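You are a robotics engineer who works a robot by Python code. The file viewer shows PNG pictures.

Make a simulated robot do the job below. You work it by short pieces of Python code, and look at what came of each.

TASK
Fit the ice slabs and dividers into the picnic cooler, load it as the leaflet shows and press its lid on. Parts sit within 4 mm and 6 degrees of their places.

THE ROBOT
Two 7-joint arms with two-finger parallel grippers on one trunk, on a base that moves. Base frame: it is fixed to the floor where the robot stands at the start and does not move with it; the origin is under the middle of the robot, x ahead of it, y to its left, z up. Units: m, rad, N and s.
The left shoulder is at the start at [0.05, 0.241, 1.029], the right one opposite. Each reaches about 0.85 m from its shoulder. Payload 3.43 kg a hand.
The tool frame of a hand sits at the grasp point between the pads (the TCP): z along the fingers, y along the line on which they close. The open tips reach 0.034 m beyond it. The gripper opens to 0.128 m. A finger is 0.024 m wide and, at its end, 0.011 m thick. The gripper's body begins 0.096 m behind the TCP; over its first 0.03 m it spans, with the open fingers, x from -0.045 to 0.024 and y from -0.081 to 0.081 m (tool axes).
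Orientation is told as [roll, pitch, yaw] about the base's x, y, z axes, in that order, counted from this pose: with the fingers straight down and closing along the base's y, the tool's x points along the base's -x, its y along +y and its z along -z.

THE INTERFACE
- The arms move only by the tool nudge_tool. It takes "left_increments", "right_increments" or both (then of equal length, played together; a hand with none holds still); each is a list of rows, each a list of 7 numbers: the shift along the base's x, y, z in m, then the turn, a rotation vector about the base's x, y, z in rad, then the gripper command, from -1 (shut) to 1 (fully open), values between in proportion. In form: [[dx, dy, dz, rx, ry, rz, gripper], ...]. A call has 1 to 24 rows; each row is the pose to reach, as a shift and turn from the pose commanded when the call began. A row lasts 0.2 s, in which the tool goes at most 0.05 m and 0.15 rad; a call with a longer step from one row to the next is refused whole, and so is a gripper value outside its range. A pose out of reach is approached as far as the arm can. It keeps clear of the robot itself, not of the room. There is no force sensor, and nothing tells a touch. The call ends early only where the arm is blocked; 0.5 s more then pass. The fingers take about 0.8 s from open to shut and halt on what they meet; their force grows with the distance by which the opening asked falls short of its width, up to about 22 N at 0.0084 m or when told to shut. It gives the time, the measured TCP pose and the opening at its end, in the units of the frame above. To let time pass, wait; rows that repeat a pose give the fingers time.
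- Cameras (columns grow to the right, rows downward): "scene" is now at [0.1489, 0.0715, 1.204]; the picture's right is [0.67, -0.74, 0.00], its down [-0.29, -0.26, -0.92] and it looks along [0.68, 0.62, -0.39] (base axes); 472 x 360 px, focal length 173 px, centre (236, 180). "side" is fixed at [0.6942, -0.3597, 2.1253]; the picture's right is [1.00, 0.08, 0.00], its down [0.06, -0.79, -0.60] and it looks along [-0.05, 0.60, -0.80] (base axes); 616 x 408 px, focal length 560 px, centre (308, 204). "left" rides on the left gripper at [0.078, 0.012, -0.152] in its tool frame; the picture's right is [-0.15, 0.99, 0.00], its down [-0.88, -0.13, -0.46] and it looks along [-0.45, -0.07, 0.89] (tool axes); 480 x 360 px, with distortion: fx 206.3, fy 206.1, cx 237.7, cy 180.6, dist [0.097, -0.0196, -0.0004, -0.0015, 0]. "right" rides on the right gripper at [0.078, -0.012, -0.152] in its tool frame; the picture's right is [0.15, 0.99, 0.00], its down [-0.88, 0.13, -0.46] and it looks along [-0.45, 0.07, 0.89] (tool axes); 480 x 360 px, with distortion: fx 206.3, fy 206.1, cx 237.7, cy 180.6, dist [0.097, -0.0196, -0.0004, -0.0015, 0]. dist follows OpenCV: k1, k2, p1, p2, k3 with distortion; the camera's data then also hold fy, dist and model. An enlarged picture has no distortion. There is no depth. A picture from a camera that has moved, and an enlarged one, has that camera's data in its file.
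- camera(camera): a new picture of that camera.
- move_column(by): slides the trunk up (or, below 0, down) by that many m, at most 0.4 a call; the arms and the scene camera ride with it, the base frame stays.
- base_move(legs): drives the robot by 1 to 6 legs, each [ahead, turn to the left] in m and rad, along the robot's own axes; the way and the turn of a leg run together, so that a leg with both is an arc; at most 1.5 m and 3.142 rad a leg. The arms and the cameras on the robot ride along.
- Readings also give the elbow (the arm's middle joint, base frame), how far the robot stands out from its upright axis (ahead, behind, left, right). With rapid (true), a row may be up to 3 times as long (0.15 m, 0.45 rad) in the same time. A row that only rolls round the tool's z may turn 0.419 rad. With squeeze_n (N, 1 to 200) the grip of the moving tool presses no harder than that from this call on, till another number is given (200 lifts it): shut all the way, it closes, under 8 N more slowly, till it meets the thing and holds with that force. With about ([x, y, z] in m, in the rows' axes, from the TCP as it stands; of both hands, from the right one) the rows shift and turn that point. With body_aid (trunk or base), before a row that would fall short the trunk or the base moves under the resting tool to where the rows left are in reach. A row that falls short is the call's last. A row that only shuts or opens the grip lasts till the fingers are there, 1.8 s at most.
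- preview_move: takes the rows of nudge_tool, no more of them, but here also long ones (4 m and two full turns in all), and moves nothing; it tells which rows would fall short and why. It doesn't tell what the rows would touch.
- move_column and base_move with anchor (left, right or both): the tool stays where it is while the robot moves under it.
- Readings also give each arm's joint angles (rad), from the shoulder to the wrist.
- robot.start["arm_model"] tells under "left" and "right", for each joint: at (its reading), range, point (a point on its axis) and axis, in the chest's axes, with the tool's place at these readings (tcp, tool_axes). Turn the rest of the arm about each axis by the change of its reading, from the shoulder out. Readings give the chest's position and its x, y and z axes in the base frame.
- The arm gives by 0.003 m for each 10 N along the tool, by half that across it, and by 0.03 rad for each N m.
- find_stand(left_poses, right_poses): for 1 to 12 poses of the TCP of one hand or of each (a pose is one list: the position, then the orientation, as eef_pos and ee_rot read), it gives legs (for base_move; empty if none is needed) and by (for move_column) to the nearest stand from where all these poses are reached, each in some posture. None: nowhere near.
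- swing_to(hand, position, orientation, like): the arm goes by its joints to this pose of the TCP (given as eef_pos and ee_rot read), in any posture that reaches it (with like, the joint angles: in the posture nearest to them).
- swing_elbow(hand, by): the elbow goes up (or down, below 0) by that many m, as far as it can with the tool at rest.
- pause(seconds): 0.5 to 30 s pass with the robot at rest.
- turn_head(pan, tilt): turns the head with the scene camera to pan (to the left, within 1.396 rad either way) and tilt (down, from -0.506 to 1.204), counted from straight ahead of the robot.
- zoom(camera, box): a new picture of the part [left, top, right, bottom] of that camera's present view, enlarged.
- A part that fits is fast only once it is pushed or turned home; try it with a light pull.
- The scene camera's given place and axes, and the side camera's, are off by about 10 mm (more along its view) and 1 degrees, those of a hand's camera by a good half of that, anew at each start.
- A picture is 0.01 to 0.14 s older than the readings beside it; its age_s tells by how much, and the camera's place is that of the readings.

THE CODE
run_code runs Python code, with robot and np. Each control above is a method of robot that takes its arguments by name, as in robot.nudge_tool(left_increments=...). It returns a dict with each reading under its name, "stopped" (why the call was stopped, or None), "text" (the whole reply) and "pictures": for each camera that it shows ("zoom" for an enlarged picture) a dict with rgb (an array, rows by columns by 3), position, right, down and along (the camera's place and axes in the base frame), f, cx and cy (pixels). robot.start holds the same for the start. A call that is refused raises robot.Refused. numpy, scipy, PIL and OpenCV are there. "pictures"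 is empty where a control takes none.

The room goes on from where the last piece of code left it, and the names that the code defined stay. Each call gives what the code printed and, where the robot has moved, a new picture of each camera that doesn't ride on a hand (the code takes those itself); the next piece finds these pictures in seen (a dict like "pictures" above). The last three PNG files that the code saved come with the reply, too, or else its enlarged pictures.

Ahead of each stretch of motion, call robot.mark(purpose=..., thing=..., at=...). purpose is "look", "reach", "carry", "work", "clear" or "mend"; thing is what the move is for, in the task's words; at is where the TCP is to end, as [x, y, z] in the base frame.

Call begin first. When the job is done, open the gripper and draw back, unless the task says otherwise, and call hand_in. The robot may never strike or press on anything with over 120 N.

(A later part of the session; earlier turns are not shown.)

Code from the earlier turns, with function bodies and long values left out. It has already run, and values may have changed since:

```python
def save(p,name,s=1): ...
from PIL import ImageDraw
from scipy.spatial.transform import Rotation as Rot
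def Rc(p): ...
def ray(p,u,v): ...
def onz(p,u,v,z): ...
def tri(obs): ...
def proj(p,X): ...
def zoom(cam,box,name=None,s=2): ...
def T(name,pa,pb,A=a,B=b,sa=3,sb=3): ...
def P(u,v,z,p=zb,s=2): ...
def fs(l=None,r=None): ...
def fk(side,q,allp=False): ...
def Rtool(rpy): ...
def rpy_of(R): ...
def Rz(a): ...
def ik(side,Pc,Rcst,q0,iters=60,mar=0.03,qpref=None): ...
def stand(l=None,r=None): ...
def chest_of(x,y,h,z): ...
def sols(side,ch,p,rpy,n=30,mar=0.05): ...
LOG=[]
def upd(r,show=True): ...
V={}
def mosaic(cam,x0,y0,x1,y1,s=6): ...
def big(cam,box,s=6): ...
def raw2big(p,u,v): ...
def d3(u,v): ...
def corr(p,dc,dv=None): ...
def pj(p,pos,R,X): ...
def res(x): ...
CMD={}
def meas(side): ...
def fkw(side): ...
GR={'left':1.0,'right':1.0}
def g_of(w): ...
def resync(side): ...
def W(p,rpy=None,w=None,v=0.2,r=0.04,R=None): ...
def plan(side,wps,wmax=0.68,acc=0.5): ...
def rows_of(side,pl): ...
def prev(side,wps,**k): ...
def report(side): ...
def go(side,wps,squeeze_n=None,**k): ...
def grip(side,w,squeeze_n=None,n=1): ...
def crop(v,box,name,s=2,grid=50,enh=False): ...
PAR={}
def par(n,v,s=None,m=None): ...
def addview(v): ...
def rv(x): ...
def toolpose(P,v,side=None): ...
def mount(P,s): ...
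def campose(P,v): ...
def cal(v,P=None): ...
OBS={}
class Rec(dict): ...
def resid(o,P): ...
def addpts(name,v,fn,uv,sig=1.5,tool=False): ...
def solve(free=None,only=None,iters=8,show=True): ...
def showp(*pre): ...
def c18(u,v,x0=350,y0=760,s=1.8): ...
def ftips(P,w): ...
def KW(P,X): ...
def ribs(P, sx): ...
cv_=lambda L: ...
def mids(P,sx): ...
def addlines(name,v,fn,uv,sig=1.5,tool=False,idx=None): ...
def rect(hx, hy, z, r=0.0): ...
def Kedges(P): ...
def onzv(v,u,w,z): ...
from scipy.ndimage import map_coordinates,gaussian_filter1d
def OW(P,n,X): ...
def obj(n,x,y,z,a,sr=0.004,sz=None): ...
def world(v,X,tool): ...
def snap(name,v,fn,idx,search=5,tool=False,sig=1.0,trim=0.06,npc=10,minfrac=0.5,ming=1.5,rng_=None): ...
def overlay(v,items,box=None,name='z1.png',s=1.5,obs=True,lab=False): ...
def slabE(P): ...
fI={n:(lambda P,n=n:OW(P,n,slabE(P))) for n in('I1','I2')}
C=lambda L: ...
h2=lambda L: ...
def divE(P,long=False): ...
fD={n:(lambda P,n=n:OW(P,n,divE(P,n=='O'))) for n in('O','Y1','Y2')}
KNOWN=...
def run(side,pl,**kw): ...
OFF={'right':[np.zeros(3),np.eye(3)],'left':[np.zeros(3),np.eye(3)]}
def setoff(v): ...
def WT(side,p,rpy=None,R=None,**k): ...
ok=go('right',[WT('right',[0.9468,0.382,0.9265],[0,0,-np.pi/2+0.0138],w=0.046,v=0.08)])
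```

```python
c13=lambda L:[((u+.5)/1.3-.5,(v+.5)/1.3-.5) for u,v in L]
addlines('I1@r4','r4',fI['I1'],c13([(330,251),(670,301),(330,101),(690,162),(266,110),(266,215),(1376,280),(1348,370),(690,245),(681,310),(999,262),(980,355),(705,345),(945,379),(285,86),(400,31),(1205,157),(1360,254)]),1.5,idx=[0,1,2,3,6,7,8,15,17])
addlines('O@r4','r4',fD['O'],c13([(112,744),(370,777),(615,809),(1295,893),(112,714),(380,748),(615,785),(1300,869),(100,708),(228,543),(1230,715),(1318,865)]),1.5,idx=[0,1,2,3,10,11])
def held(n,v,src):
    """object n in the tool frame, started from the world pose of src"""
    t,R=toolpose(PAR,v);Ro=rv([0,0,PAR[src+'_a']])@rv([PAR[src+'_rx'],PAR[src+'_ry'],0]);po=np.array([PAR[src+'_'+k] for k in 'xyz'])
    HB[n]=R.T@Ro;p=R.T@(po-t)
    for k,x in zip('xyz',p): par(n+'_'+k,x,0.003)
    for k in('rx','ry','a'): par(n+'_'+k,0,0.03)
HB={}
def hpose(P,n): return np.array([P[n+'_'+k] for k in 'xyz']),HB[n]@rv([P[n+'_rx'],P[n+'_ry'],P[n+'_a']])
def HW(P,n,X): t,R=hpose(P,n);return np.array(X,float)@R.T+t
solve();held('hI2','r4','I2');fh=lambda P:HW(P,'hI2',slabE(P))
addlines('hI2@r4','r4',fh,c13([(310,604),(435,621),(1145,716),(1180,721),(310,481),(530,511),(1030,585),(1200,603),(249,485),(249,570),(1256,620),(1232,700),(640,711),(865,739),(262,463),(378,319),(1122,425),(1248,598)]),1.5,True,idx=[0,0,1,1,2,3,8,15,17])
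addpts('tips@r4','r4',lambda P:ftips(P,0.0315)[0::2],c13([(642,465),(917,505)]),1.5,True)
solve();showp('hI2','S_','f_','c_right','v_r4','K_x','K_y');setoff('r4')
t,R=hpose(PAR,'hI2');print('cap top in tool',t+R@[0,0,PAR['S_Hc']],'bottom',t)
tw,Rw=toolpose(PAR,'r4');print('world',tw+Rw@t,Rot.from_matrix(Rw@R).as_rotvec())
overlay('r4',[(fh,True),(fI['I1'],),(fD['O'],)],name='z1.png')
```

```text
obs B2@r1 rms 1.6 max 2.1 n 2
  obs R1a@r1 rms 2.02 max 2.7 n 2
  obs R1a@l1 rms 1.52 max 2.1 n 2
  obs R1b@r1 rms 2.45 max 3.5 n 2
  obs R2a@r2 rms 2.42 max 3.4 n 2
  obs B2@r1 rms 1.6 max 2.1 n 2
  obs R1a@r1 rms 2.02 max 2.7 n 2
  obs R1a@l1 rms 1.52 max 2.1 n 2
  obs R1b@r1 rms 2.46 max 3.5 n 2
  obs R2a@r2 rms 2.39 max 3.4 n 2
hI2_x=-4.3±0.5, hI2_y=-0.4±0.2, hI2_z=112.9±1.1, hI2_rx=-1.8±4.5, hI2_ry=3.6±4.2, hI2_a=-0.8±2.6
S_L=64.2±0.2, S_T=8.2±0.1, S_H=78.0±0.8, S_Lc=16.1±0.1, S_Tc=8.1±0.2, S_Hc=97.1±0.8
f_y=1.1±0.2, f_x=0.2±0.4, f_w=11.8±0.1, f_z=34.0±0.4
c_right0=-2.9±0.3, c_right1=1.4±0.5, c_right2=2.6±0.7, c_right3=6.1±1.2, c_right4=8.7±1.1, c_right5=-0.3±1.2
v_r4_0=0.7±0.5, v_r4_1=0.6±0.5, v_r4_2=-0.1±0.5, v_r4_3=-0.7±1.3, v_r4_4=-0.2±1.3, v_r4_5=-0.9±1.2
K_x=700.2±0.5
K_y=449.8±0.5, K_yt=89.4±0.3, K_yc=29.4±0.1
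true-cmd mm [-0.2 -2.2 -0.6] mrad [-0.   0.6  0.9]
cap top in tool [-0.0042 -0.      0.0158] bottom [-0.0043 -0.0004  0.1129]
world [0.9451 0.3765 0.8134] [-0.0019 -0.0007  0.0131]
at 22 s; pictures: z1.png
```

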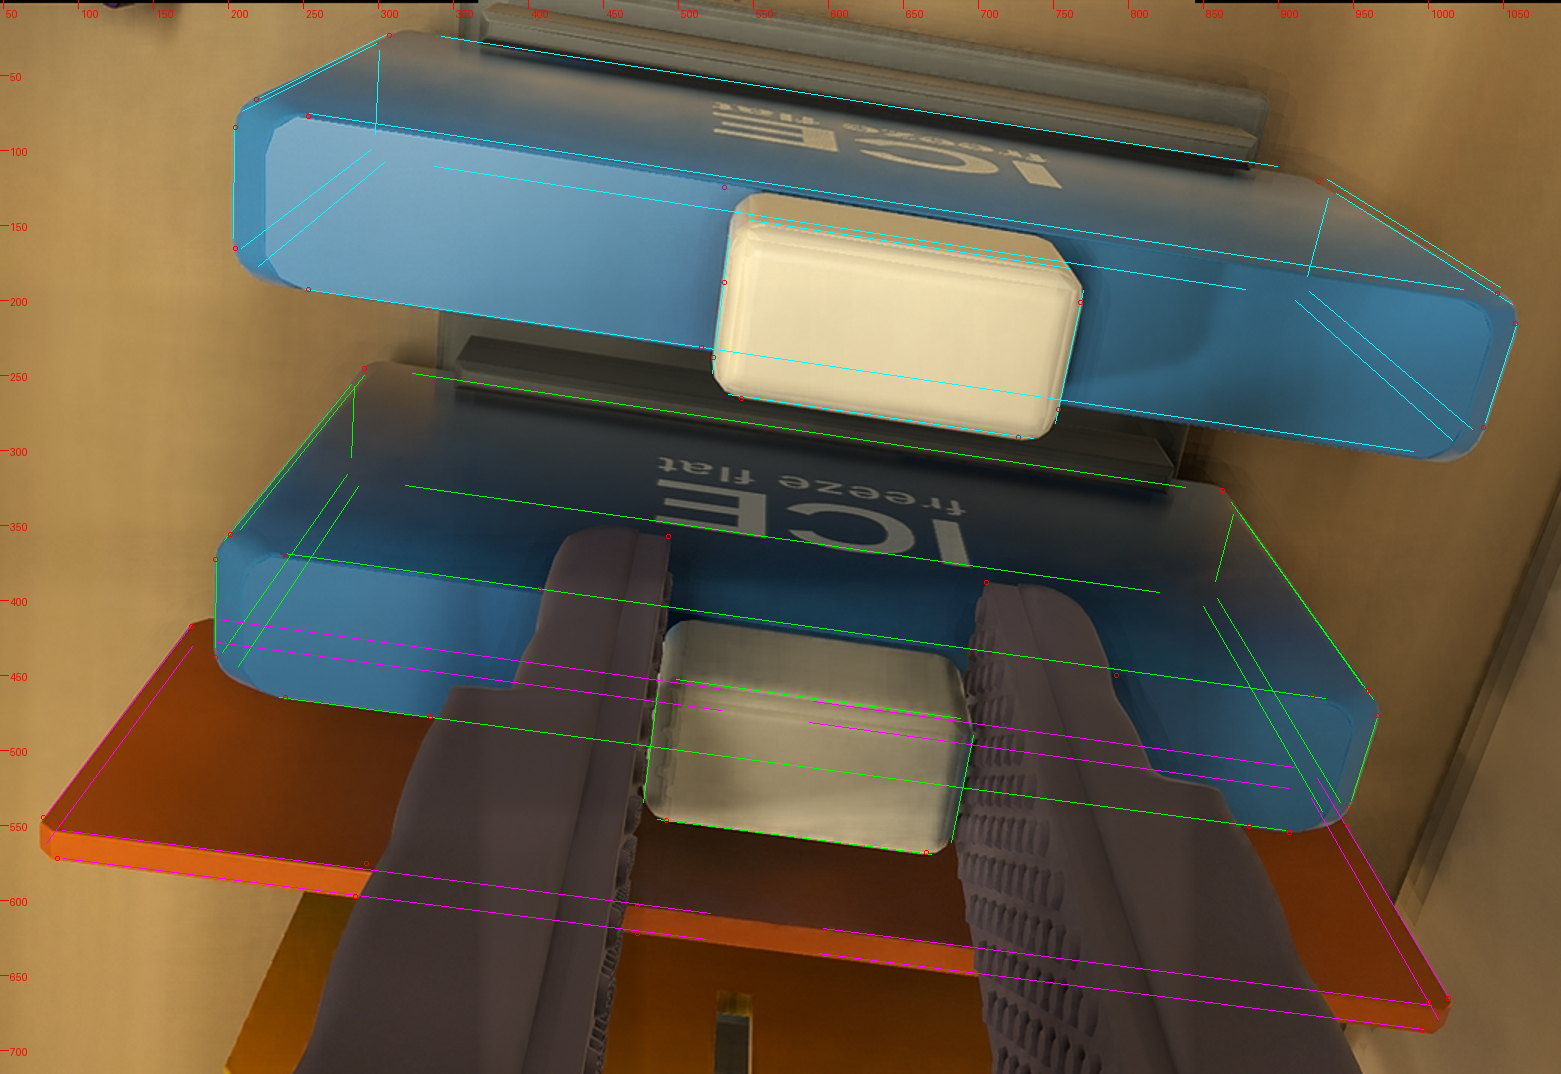

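```python
def Kpose(X,Y,z,a=0):
    p=KW(PAR,[X,Y,0]);p[2]=z;return p,Rz(PAR['K_a']+a)
def tool_for(n,p,R):
    t,Rh=hpose(PAR,n);Rt=R@Rh.T;return p-Rt@t,Rt
def WH(side,n,X,Y,z,a=0,**k):
    p,R=tool_for(n,*Kpose(X,Y,z,a));return WT(side,p,R=R,**k)
OFF['right']=[np.array([0.0005,-0.001,-0.0007]),np.eye(3)]
robot.mark(purpose='carry',thing='ice slab',at=[round(float(x),3) for x in tool_for('hI2',*Kpose(0,-.102,.8188))[0]])
c=CMD['right'][0]
wp=[W(c+[0,0,0.07],v=0.12,r=0.03),W([0.87,0.373,1.115],v=0.2,r=0.05),WH('right','hI2',0,-.0985,1.002,v=0.2,r=0.028),WH('right','hI2',0,-.0995,0.938,v=0.07)]
prev('right',wp);go('right',wp)
V['r5']=big('right',[110,40,380,215]);addview('r5');save(V['r5'],'z1.png',1.1)
V['s5']=big('scene',[262,130,340,215]);addview('s5');save(V['s5'],'z2.png',2)
```

```text
17 rows: every row is in reach
right t 25.6 cmd [0.6963 0.3556 1.0516] [ 0.003  0.    -1.606] | err mm [-1.4 -1.3 -1.7] fk [-0.6 -2.6 -1.4] mrad [-0.1  2.5  1.8] | w 0.0315 
   q [2.176, 1.267, -2.049, 2.112, -1.372, 1.573, -0.183] elbow [0.6113, 0.0663, 1.284] chest [0.2092, 0.4405, 1.2271]
at 26 s; pictures: scene, side, z1.png, z2.png
```

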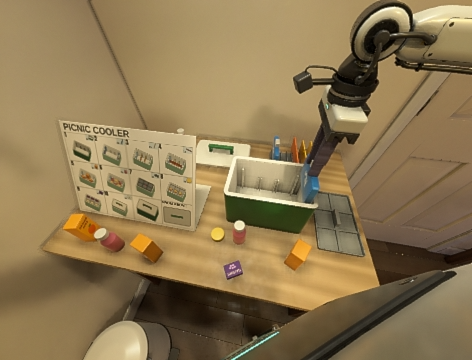

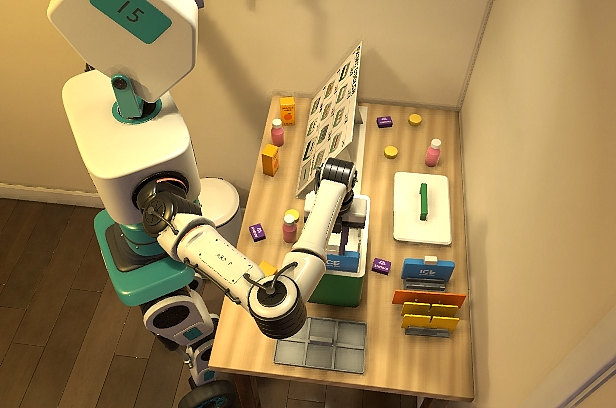

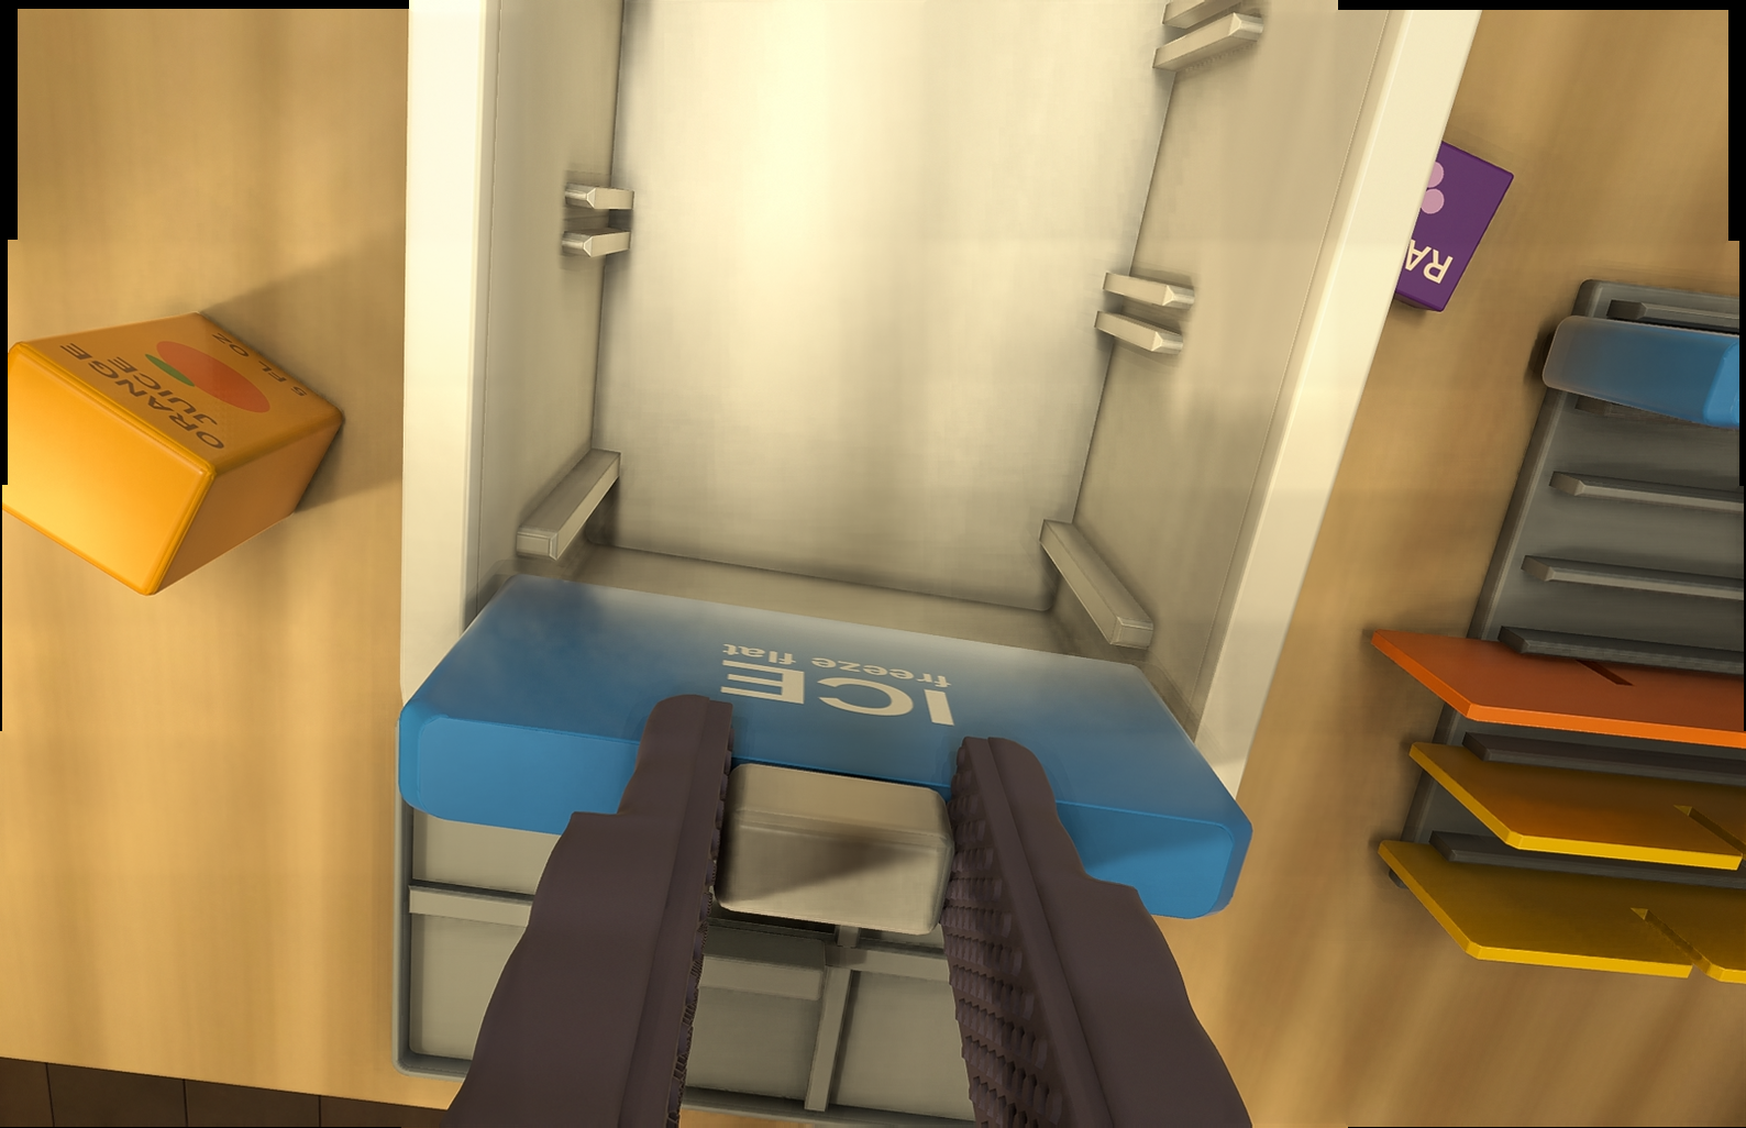

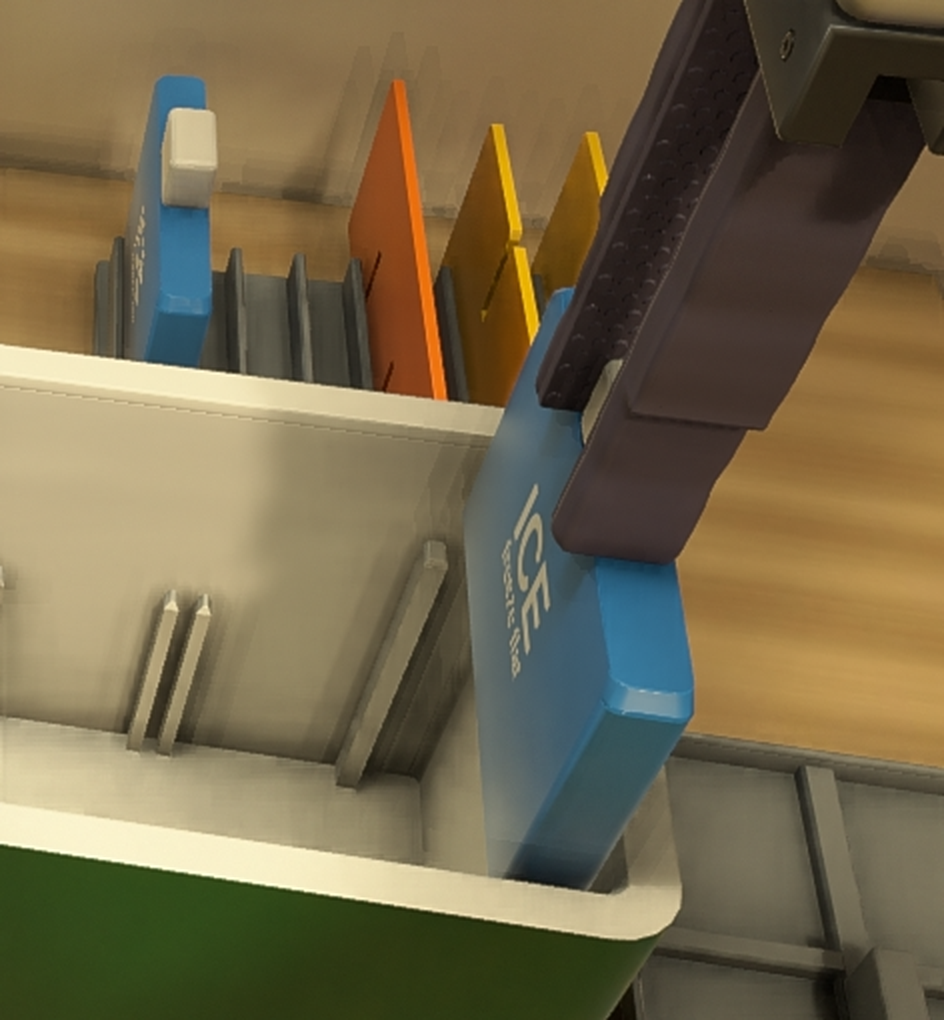

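```python
def box(c,h,R=np.eye(3)): return (np.array(c,float),np.array(h,float),R)
def kbox(c,h): return (KW(PAR,c),np.array(h,float),Rz(PAR['K_a']))
def cooler_boxes():
    P=PAR;B=[];H=P['K_H']
    for s_ in(-1,1):
        B.append(kbox([s_*(P['K_ax']+P['K_bx']+.001)/2,0,H/2],[(P['K_ax']-P['K_bx']-.001)/2,P['K_ay']-.012,H/2]))
        B.append(kbox([0,s_*(P['K_ay']+P['K_by']+.001)/2,H/2],[P['K_ax']-.012,(P['K_ay']-P['K_by']-.001)/2,H/2]))
        for t_ in(-1,1): B.append(kbox([s_*(P['K_ax']-.011),t_*(P['K_ay']-.011),H/2],[.006,.006,H/2]))
    B.append(kbox([0,0,P['K_zf']/2],[P['K_ax']-.005,P['K_ay']-.005,P['K_zf']/2]))
    return B
def hand_boxes(v,side):
    t,R=toolpose(PAR,v,side);w=V[v]['st'][side+'_width'];B=[box([-.0105,0,-.13],[.036,.083,.035])]
    for s_ in(-1,1): B+=[box([0,s_*(w/2+.0065),.019],[.014,.0075,.017]),box([0,s_*(w/2+.009),-.048],[.014,.011,.052])]
    return [(t+R@c,h,R@Rb) for c,h,Rb in B]
def held_box(v,side,n,c,h):
    t,R=toolpose(PAR,v,side);to,Ro=hpose(PAR,n);return (t+R@(to+Ro@np.array(c)),np.array(h,float),R@Ro)
PLACED=[]
def blocked(o,X,B,shrink=0.0006):
    m=np.zeros(len(X),bool)
    for c,h,R in B:
        a_=(o-c)@R;d=(X-o)@R;d=np.where(np.abs(d)<1e-12,1e-12,d);hh=np.maximum(h-shrink,1e-4)
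        t1=(-hh-a_)/d;t2=(hh-a_)/d;tn=np.minimum(t1,t2).max(1);tf=np.maximum(t1,t2).min(1)
        m|=(tn<tf)&(tf>0)&(tn<1-0.002/np.linalg.norm(d,axis=1))
    return m
def vis(v,fn,idx,B,tool=False):
    X=world(v,fn(PAR),tool);pos,R=campose(PAR,v);ts=np.linspace(.05,.95,46);out={}
    for i in idx:
        Q=X[i][0]+np.outer(ts,X[i][1]-X[i][0]);ok=~blocked(pos,Q,B)&((Q-pos)@R[:,2]>0.02)
        best=(0,0);j=0
        while j<len(ts):
            if ok[j]:
                k=j
                while k+1<len(ts) and ok[k+1]: k+=1
                if k-j>best[1]-best[0]: best=(j,k)
                j=k+1
            else: j+=1
        if best[1]-best[0]>=6: out[i]=(ts[best[0]+(best[0]>0)],ts[best[1]-(best[1]<45)])
    return out
def asnap(name,v,fn,idx,B,search=5,tool=False,**k):
    r=vis(v,fn,idx,B,tool);return snap(name,v,fn,list(r),search,tool,rng_=r,**k)
def Kall(P): return np.concatenate([Kedges(P),ribs(P,-1),ribs(P,1)])
def locate(v,B=(),ribs_=True,floor=True):
    cm=V[v]['cam'];B=list(B)+cooler_boxes()+[f() for f in PLACED]
    for s_ in('left','right'): B+=hand_boxes(v,s_)
    fr=lambda k:k.startswith(f'v_{v}_')
    for srch,idx in((14,[0,1,2,3]+([4,5,6,7] if floor else [])),(6,list(range(8 if floor else 4))+(list(range(12,36)) if ribs_ else [])),(3,list(range(8 if floor else 4))+(list(range(12,36)) if ribs_ else []))):
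        I=asnap('K@'+v,v,Kall,idx,B,srch)
        if I: solve(free=fr,only=lambda n:n.endswith('@'+v),show=False)
    r=resid(OBS['K@'+v],PAR);print('cooler edges',I,'rms',np.sqrt(np.mean(r*r)).round(2))
def inK(p,R):
    Rk=Rz(PAR['K_a']);q=Rk.T@(p-KW(PAR,[0,0,0]));q[2]=p[2];return q,Rot.from_matrix(Rk.T@R).as_rotvec()
def held_in_K(v,n,side='right'):
    t,R=hpose(PAR,n);tw,Rw=toolpose(PAR,v,side);q,r=inK(tw+Rw@t,Rw@R);print(n,'in cooler mm',(q*1e3).round(1),'mrad',(r*1e3).round(1));return q,r
slabB=lambda v,n,s='right':[held_box(v,s,n,[0,0,.037],[.0635,.008,.041]),held_box(v,s,n,[0,0,.088],[.016,.008,.009])]
locate('r5',slabB('r5','hI2'));setoff('r5');held_in_K('r5','hI2')
print(asnap('hI2@r5','r5',fh,[0,1,2,3,8,15,17],hand_boxes('r5','right'),5,True),resid(OBS['hI2@r5'],PAR).round(1))
solve(show=False);showp('K_','hI2');setoff('r5');held_in_K('r5','hI2')
overlay('r5',[(Kall,),(fh,True)],box=[330,0,1400,900])
```

```text
cooler edges [0, 1, 4, 5, 6, 12, 13, 14, 15, 16, 17, 24, 25, 26, 27, 28, 29, 30, 31] rms 0.8
true-cmd mm [-0.9 -0.9 -0.6] mrad [-1.4  1.6  1.3]
hI2 in cooler mm [ -1.5 -99.6 938.1] mrad [-1.4  1.5  1.3]
[2, 3, 8, 15, 17] [-1.2 -0.9  0.3  0.6 -0.4 -0.2  1.3  0.8 -1.8 -1.6]
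K_x=700.0±0.4, K_y=449.8±0.5, K_a=-34.8±1.4, K_z=800.1±1.1, K_H=156.8±0.6, K_ax=80.2±0.2, K_ay=125.3±0.3, K_bx=66.9±0.2, K_by=111.7±0.3, K_zf=15.5±0.9, K_yt=89.5±0.2, K_wt=2.9±0.1, K_dt=7.9±0.2, K_ht=117.2±0.9, K_yc=29.4±0.1, K_g=2.6±0.1, K_ws=4.0±0.1, K_ds=5.9±0.2, K_hs=83.9±0.9
hI2_x=-3.9±0.5, hI2_y=-0.4±0.2, hI2_z=112.6±1.0, hI2_rx=0.1±3.2, hI2_ry=2.7±3.0, hI2_a=-0.0±2.1
true-cmd mm [-1.  -1.1 -1. ] mrad [-0.9  1.9  1.5]
hI2 in cooler mm [ -1.5 -99.3 938. ] mrad [0.9 1.  2.2]
at 26 s; pictures: z1.png
```

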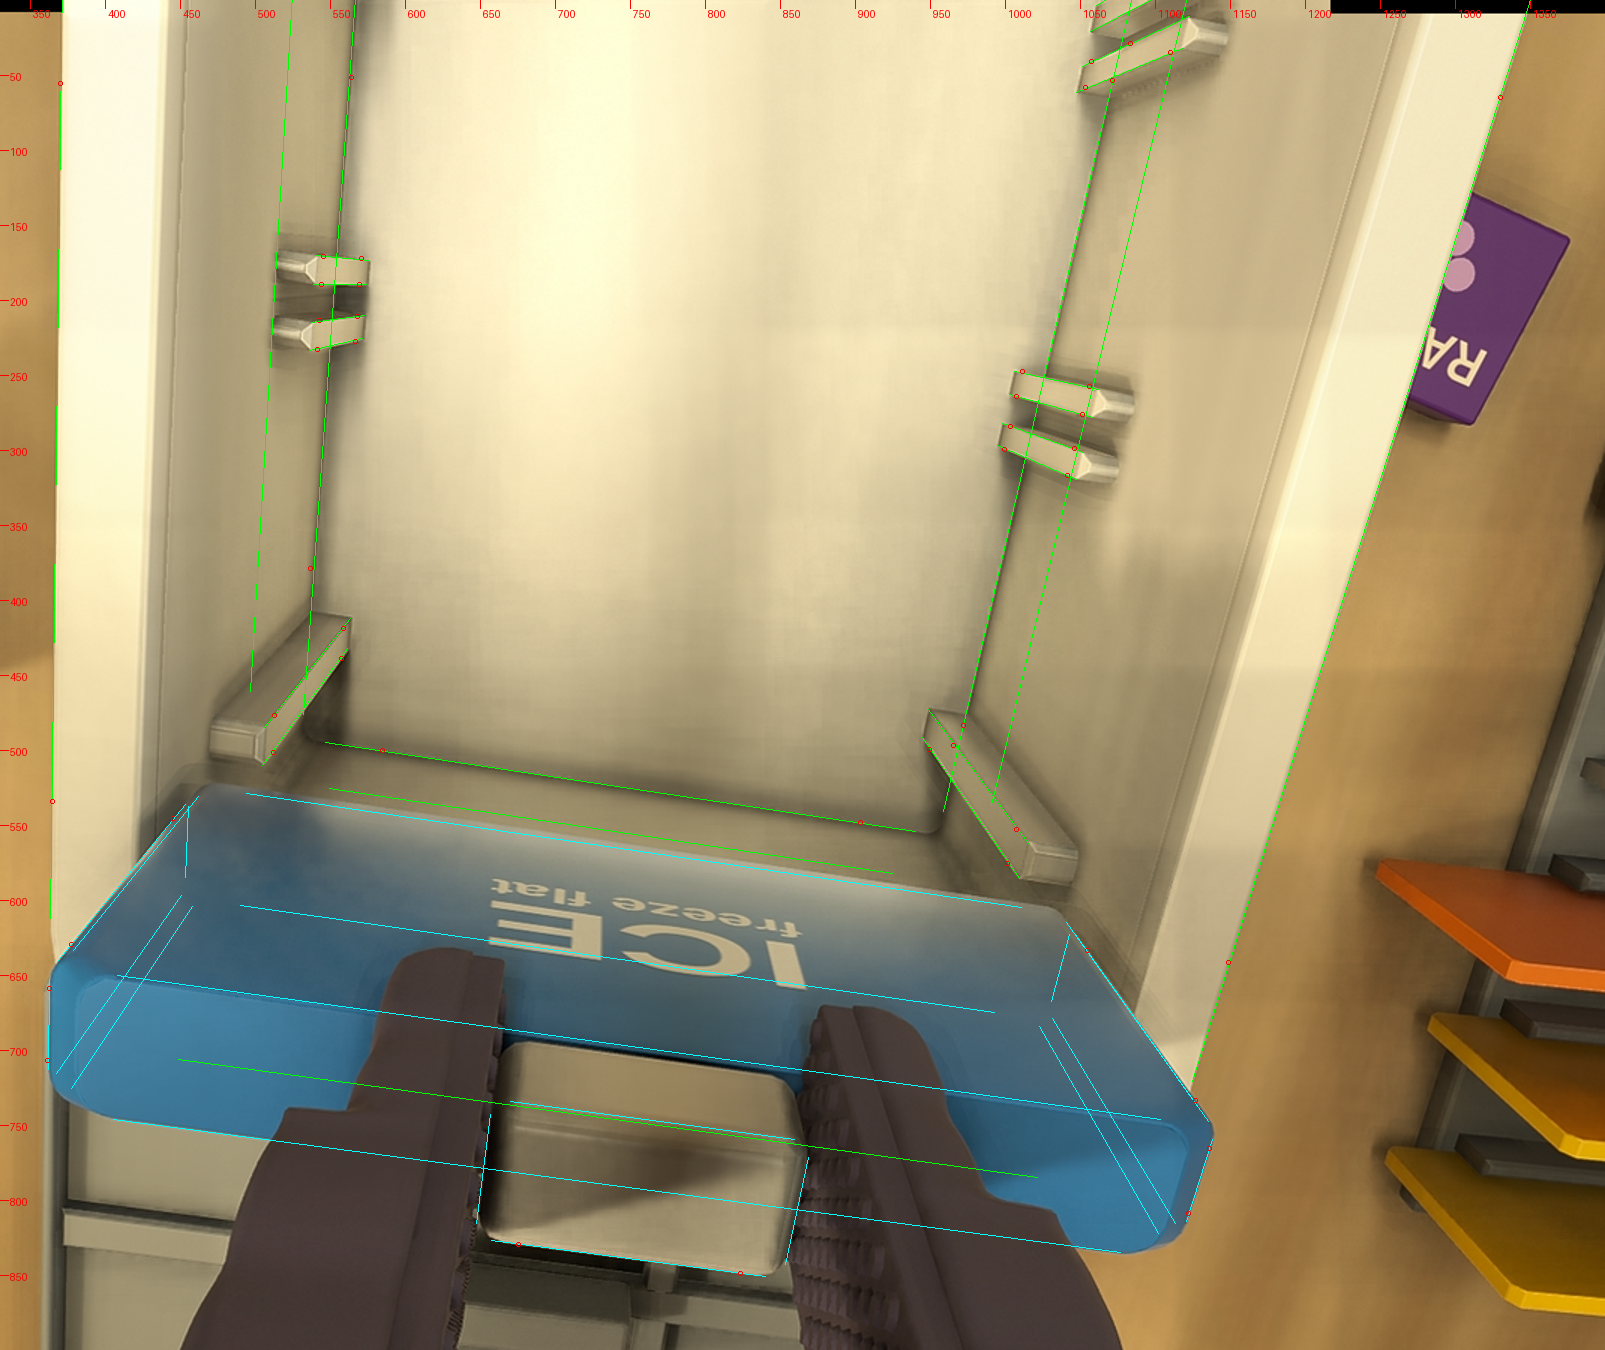

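```python
wp=[WH('right','hI2',0,-.1019,0.931,v=0.02,r=0.002),WH('right','hI2',0,-.1019,0.905,v=0.04),WH('right','hI2',0,-.1019,0.830,v=0.08),WH('right','hI2',0,-.1019,0.8192,v=0.03)]
go('right',wp)
V['r6']=big('right',[110,40,380,215]);addview('r6');locate('r6',slabB('r6','hI2'));setoff('r6');held_in_K('r6','hI2')
overlay('r6',[(Kall,),(fh,True)])
```

```text
right t 28.6 cmd [0.6977 0.3531 0.9328] [ 0.004 -0.001 -1.608] | err mm [-1.5 -0.5 -2.6] fk [-2.1 -1.3 -2.2] mrad [0.8 3.4 4. ] | w 0.0315 
   q [1.916, 1.253, -2.185, 2.11, -1.627, 1.272, -0.152] elbow [0.6221, 0.0748, 1.2573] chest [0.2085, 0.4416, 1.2288]
cooler edges [1, 4, 5, 12, 13, 14, 15, 16, 17, 24, 25, 26, 27, 28, 29] rms 0.74
true-cmd mm [-1.6 -1.  -2. ] mrad [0.4 3.6 3.5]
hI2 in cooler mm [  -0.8 -101.7  818.1] mrad [1.3 1.8 2. ]
at 29 s; pictures: scene, side, z1.png
```

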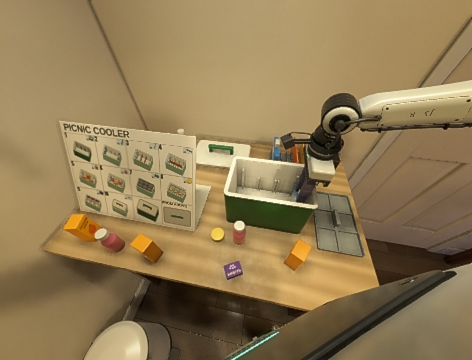

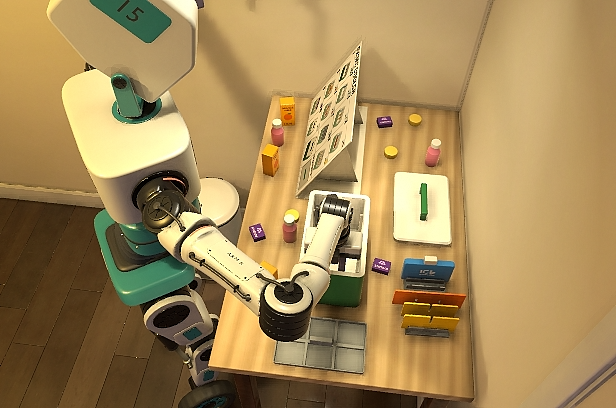

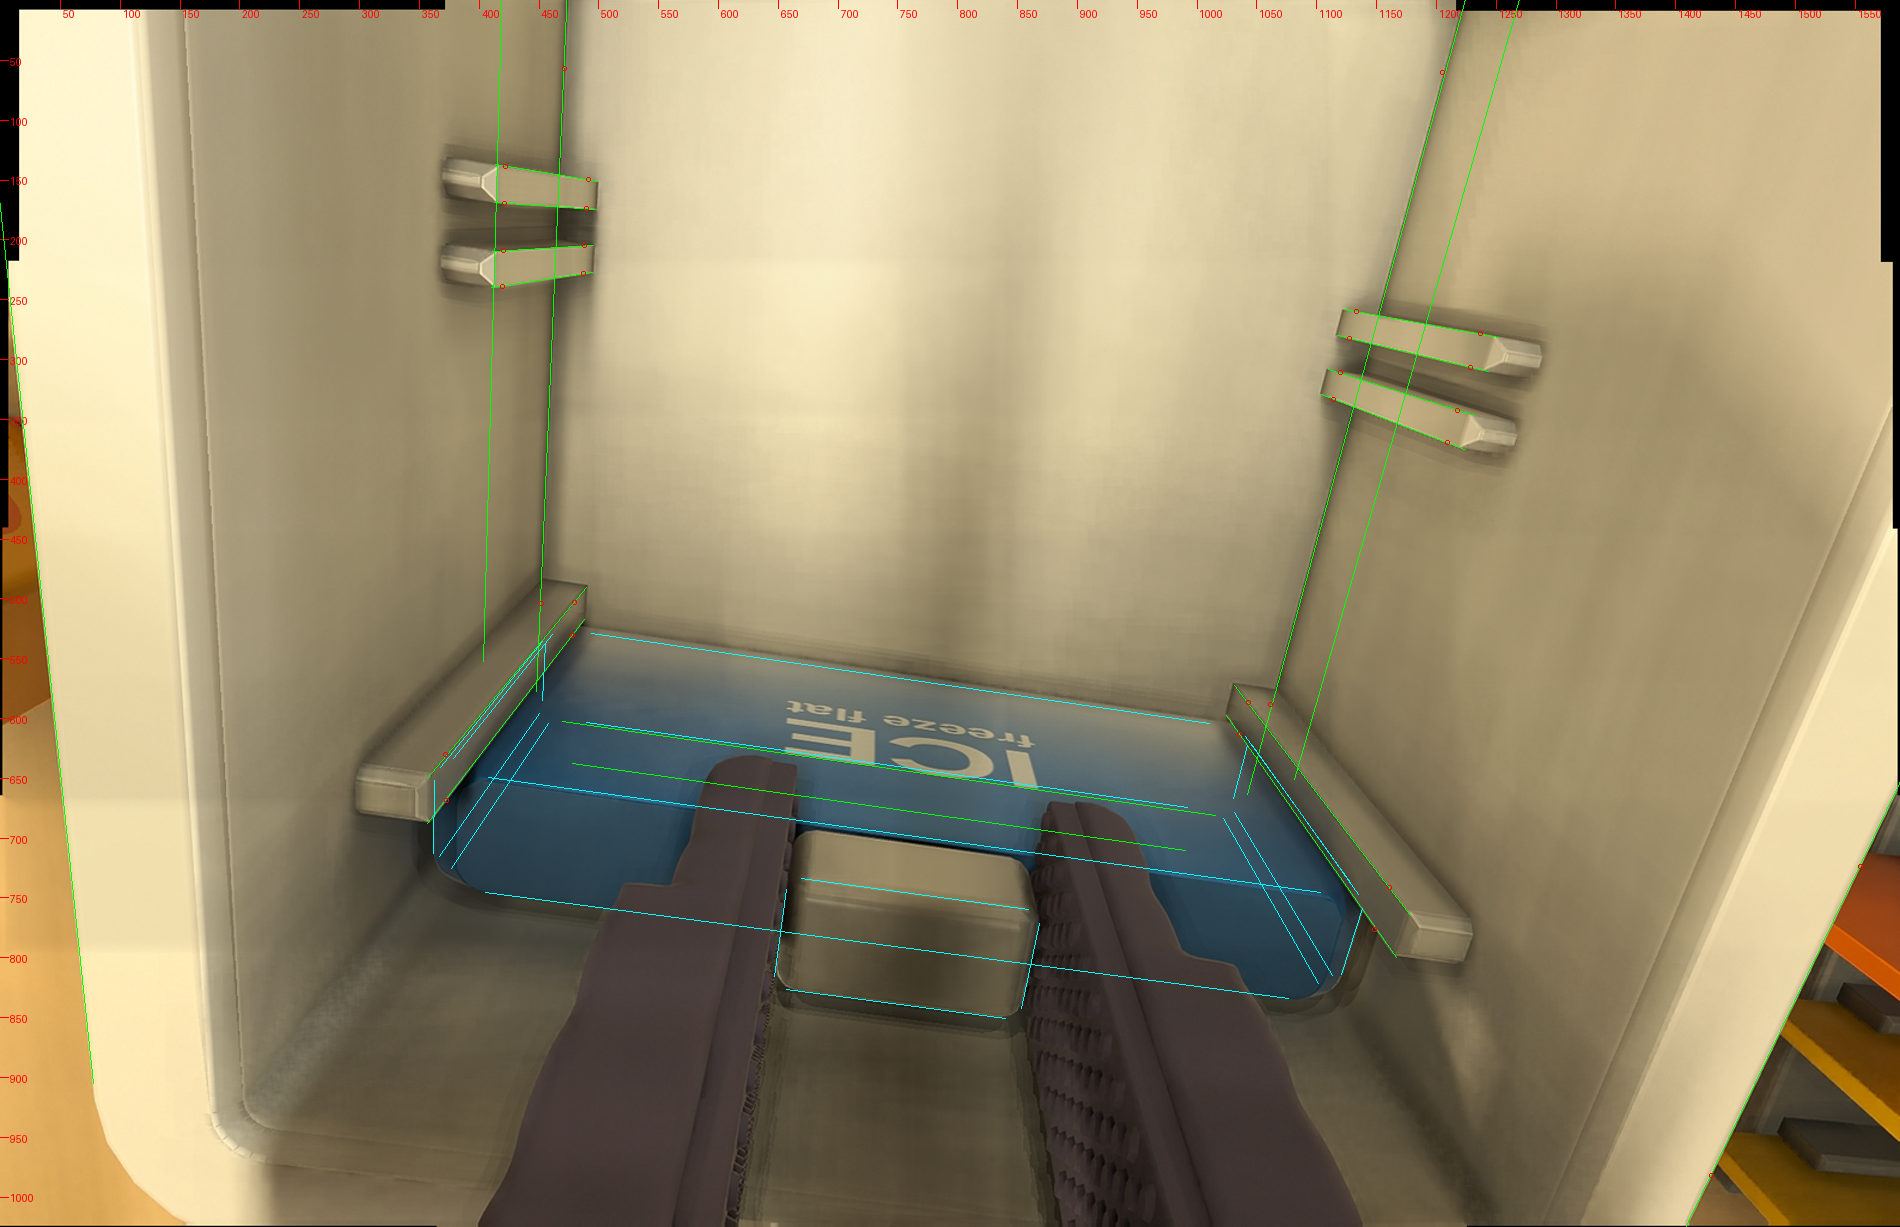

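```python
robot.mark(purpose='work',thing='ice slab',at=[0.696,0.352,0.929])
go('right',[W(CMD['right'][0]+[0,0,-0.003],v=0.02)])
V['r7']=big('right',[110,40,380,215]);addview('r7');locate('r7',slabB('r7','hI2'));setoff('r7');held_in_K('r7','hI2')
overlay('r7',[(Kall,),(fh,True)],box=[280,450,1250,900])
```

```text
right t 29.0 cmd [0.6977 0.3531 0.9298] [ 0.004 -0.001 -1.608] | err mm [-2.6  0.1 -0.4] fk [-1.4 -0.7  1.1] mrad [0.8 2.4 4. ] | w 0.0315 
   q [1.913, 1.251, -2.185, 2.11, -1.632, 1.269, -0.148] elbow [0.6221, 0.0748, 1.2573] chest [0.2085, 0.4418, 1.2296]
cooler edges [0, 4, 5, 12, 13, 14, 15, 16, 17, 24, 25, 26, 27, 28, 29] rms 0.64
true-cmd mm [-1.9 -0.8  0.4] mrad [-0.   2.3  3.2]
hI2 in cooler mm [  -1.  -101.6  817.6] mrad [0.9 0.5 1.8]
at 29 s; pictures: scene, side, z1.png
```

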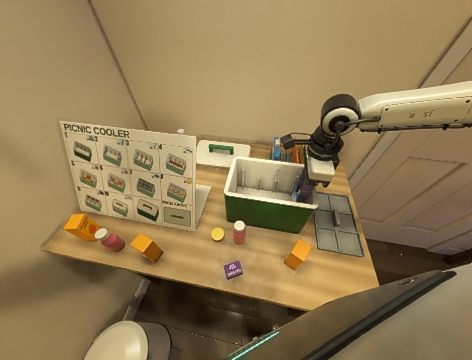

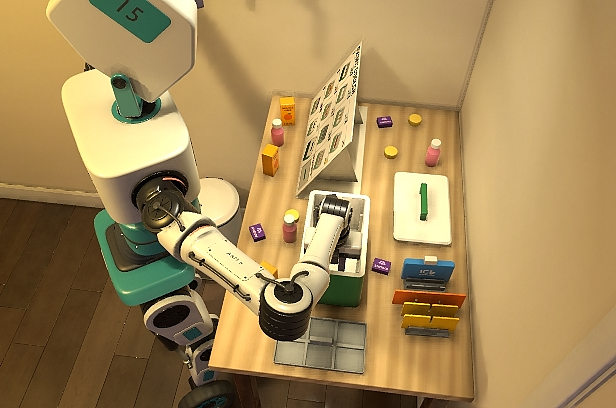

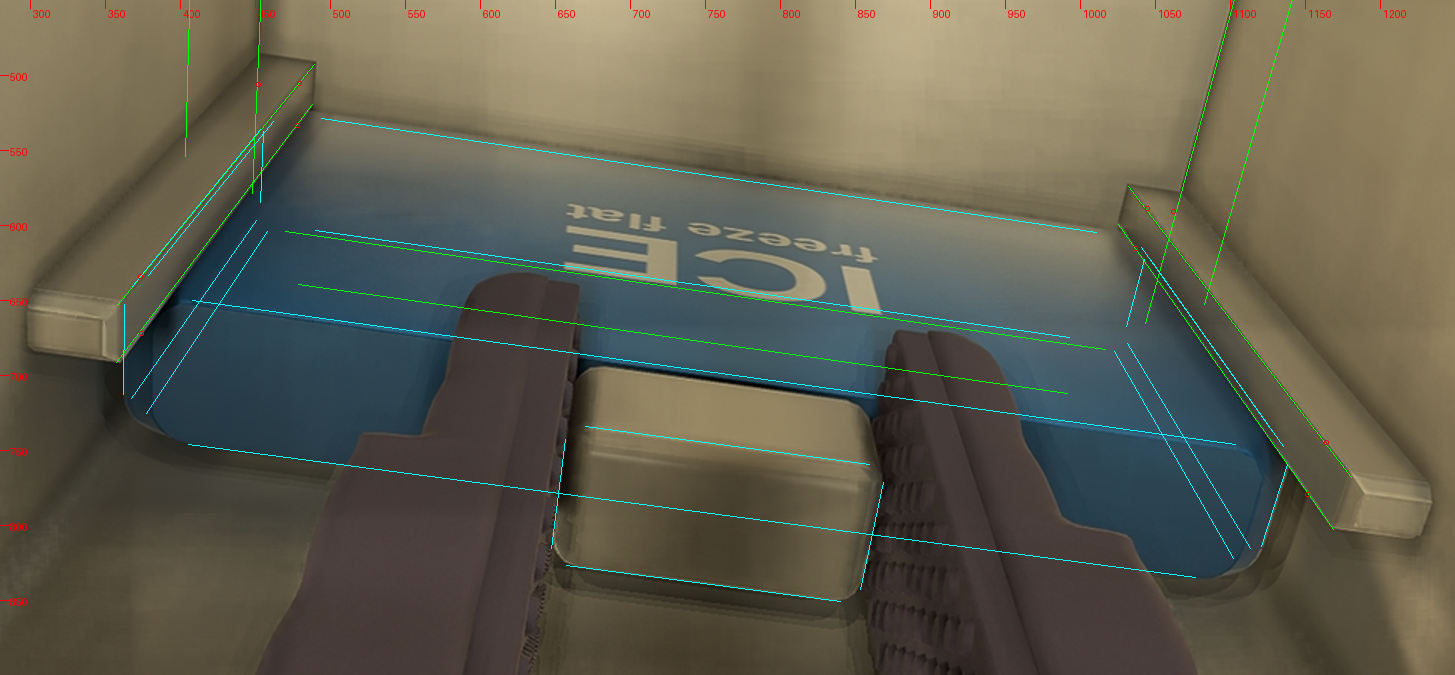

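```python
solve(show=False)
PLACED.append(lambda:kbox([0,-.1018,.0157+.041],[.0635,.0085,.041]));PLACED.append(lambda:kbox([0,-.1018,.0157+.09],[.016,.008,.01]))
robot.mark(purpose='clear',thing='ice slab',at=[0.70,0.36,1.03])
grip('right',0.048)
c=CMD['right'][0].copy()
OFF['right']=[np.array([0.0002,-0.0019,-0.0006]),np.eye(3)]
capI1=OW(PAR,'I1',[0,0,.088]);print(capI1,PAR['I1_a'])
tg=capI1+[0,-0.0053,0];tg[2]=0.9272
go_=[W(c+[0,0.002,0.012],v=0.06,r=0.004),W(c+[0,0.006,0.105],v=0.18,r=0.035),WT('right',[tg[0]-0.01,tg[1],1.02],[0,0,-np.pi/2+0.015],v=0.22,r=0.05),WT('right',tg+[0,0,0.035],v=0.15,r=0.01),WT('right',tg,v=0.06)]
pl=plan('right',go_);print(len(pl))
robot.mark(purpose='reach',thing='ice slab',at=[round(float(x),3) for x in tg])
if run('right',pl): grip('right',0)
V['r8']=big('right',[140,90,345,215]);addview('r8');save(V['r8'],'z1.png',1.3)
```

```text
right t 29.5 cmd [0.6977 0.3531 0.9298] [ 0.004 -0.001 -1.608] | err mm [-1.1 -0.3  0.5] fk [-0.7  0.4  0.9] mrad [0.8 2.4 4. ] | w 0.0473 
   q [1.913, 1.25, -2.185, 2.108, -1.63, 1.269, -0.15] elbow [0.626, 0.0739, 1.2585] chest [0.2091, 0.4428, 1.2296]
[0.9456 0.4211 0.9011] 0.017161957738338597
15
right t 33.0 cmd [0.9454 0.4177 0.9278] [ 0.     0.    -1.556] | err mm [-0.   1.2 -0.4] fk [-0.2  1.2  0.4] mrad [-3.1  4.  -3.2] | w 0.0477 
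   q [1.573, 0.571, -1.939, 0.623, -1.269, 1.365, -1.011] elbow [0.6874, 0.2736, 1.22] chest [0.2082, 0.4421, 1.2273]
right t 33.7 cmd [0.9454 0.4177 0.9278] [ 0.     0.    -1.556] | err mm [-0.1  0.8 -0.5] fk [-0.7  1.6  0.2] mrad [-3.1  4.  -3.2] | w 0.0314 
   q [1.573, 0.571, -1.939, 0.625, -1.269, 1.365, -1.011] elbow [0.6874, 0.2736, 1.22] chest [0.2082, 0.442, 1.2273]
at 34 s; pictures: scene, side, z1.png
```

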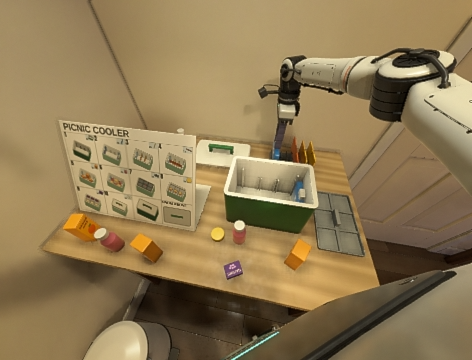

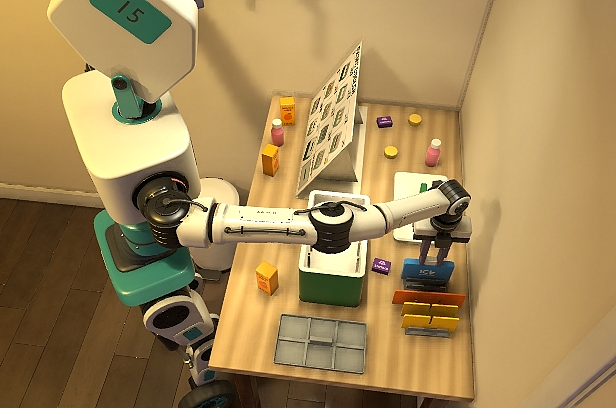

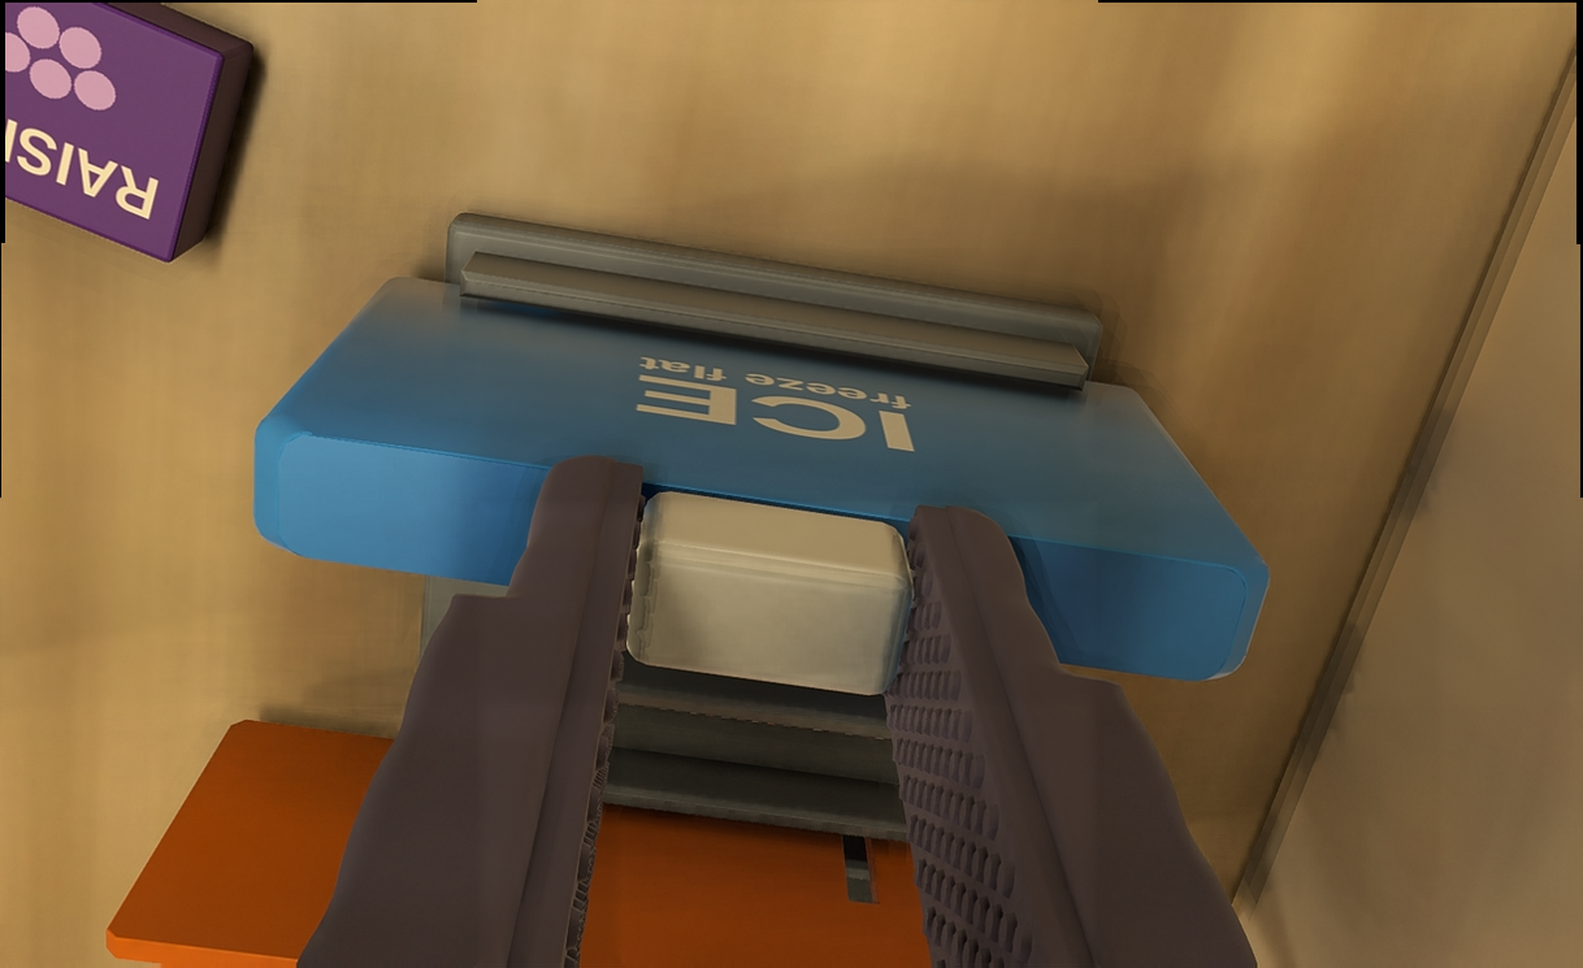

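```python
held('hI1','r8','I1');fh1=lambda P:HW(P,'hI1',slabE(P))
addlines('hI1@r8','r8',fh1,c13([(320,560),(505,585),(1065,666),(1190,681),(315,436),(545,467),(1020,538),(1220,564),(255,440),(255,520),(1269,580),(1245,660),(650,666),(870,694),(270,414),(388,283),(1142,395),(1260,555)]),1.5,True,idx=[0,0,1,1,2,3,8,15,17])
addlines('O@r8','r8',fD['O'],c13([(120,926),(310,950),(108,925),(228,730),(250,721),(385,738)]),1.5,idx=[2,10,6])
addpts('R2a@r8','r8',lambda P:[[P[f'p_R2a_{k}'] for k in range(3)]],c13([(169,262)]),2.5)
addpts('R2b@r8','r8',lambda P:[[P[f'p_R2b_{k}'] for k in range(3)]],c13([(224,55)]),2.5)
solve(show=False);showp('hI1','hI2','f_','S_');setoff('r8');print(resid(OBS['hI1@r8'],PAR).round(1))
t,R=hpose(PAR,'hI1');print('cap top in tool',t+R@[0,0,PAR['S_Hc']],'bottom',t)
tw,Rw=toolpose(PAR,'r8');print('world',tw+Rw@t,Rot.from_matrix(Rw@R).as_rotvec())
V['s8']=big('scene',[250,100,328,160]);addview('s8');save(V['s8'],'z2.png',3)
```

```text
hI1_x=2.0±0.5, hI1_y=0.8±0.2, hI1_z=114.0±1.0, hI1_rx=-2.6±4.3, hI1_ry=-6.6±4.3, hI1_a=-3.2±2.5
hI2_x=-3.8±0.4, hI2_y=-0.4±0.2, hI2_z=112.7±1.0, hI2_rx=0.5±3.1, hI2_ry=2.6±2.9, hI2_a=-0.6±2.0
f_y=1.1±0.2, f_x=0.3±0.3, f_w=11.8±0.1, f_z=34.0±0.4
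S_L=64.2±0.2, S_T=8.2±0.1, S_H=78.1±0.8, S_Lc=16.1±0.1, S_Tc=8.0±0.2, S_Hc=97.1±0.8
true-cmd mm [0.  1.1 0.5] mrad [-2.8  4.  -3.4]
[-0.4 -0.7  1.  -0.1  1.1  0.   1.5  0.1 -0.2  0.1 -0.6  0.3 -0.1 -1.1  0.1  0.1  0.1 -1.1]
cap top in tool [ 0.0011 -0.0003  0.017 ] bottom [0.002  0.0008 0.114 ]
world [0.9458 0.4205 0.8143] [ 0.0066 -0.0075  0.0138]
at 34 s; pictures: z2.png
```

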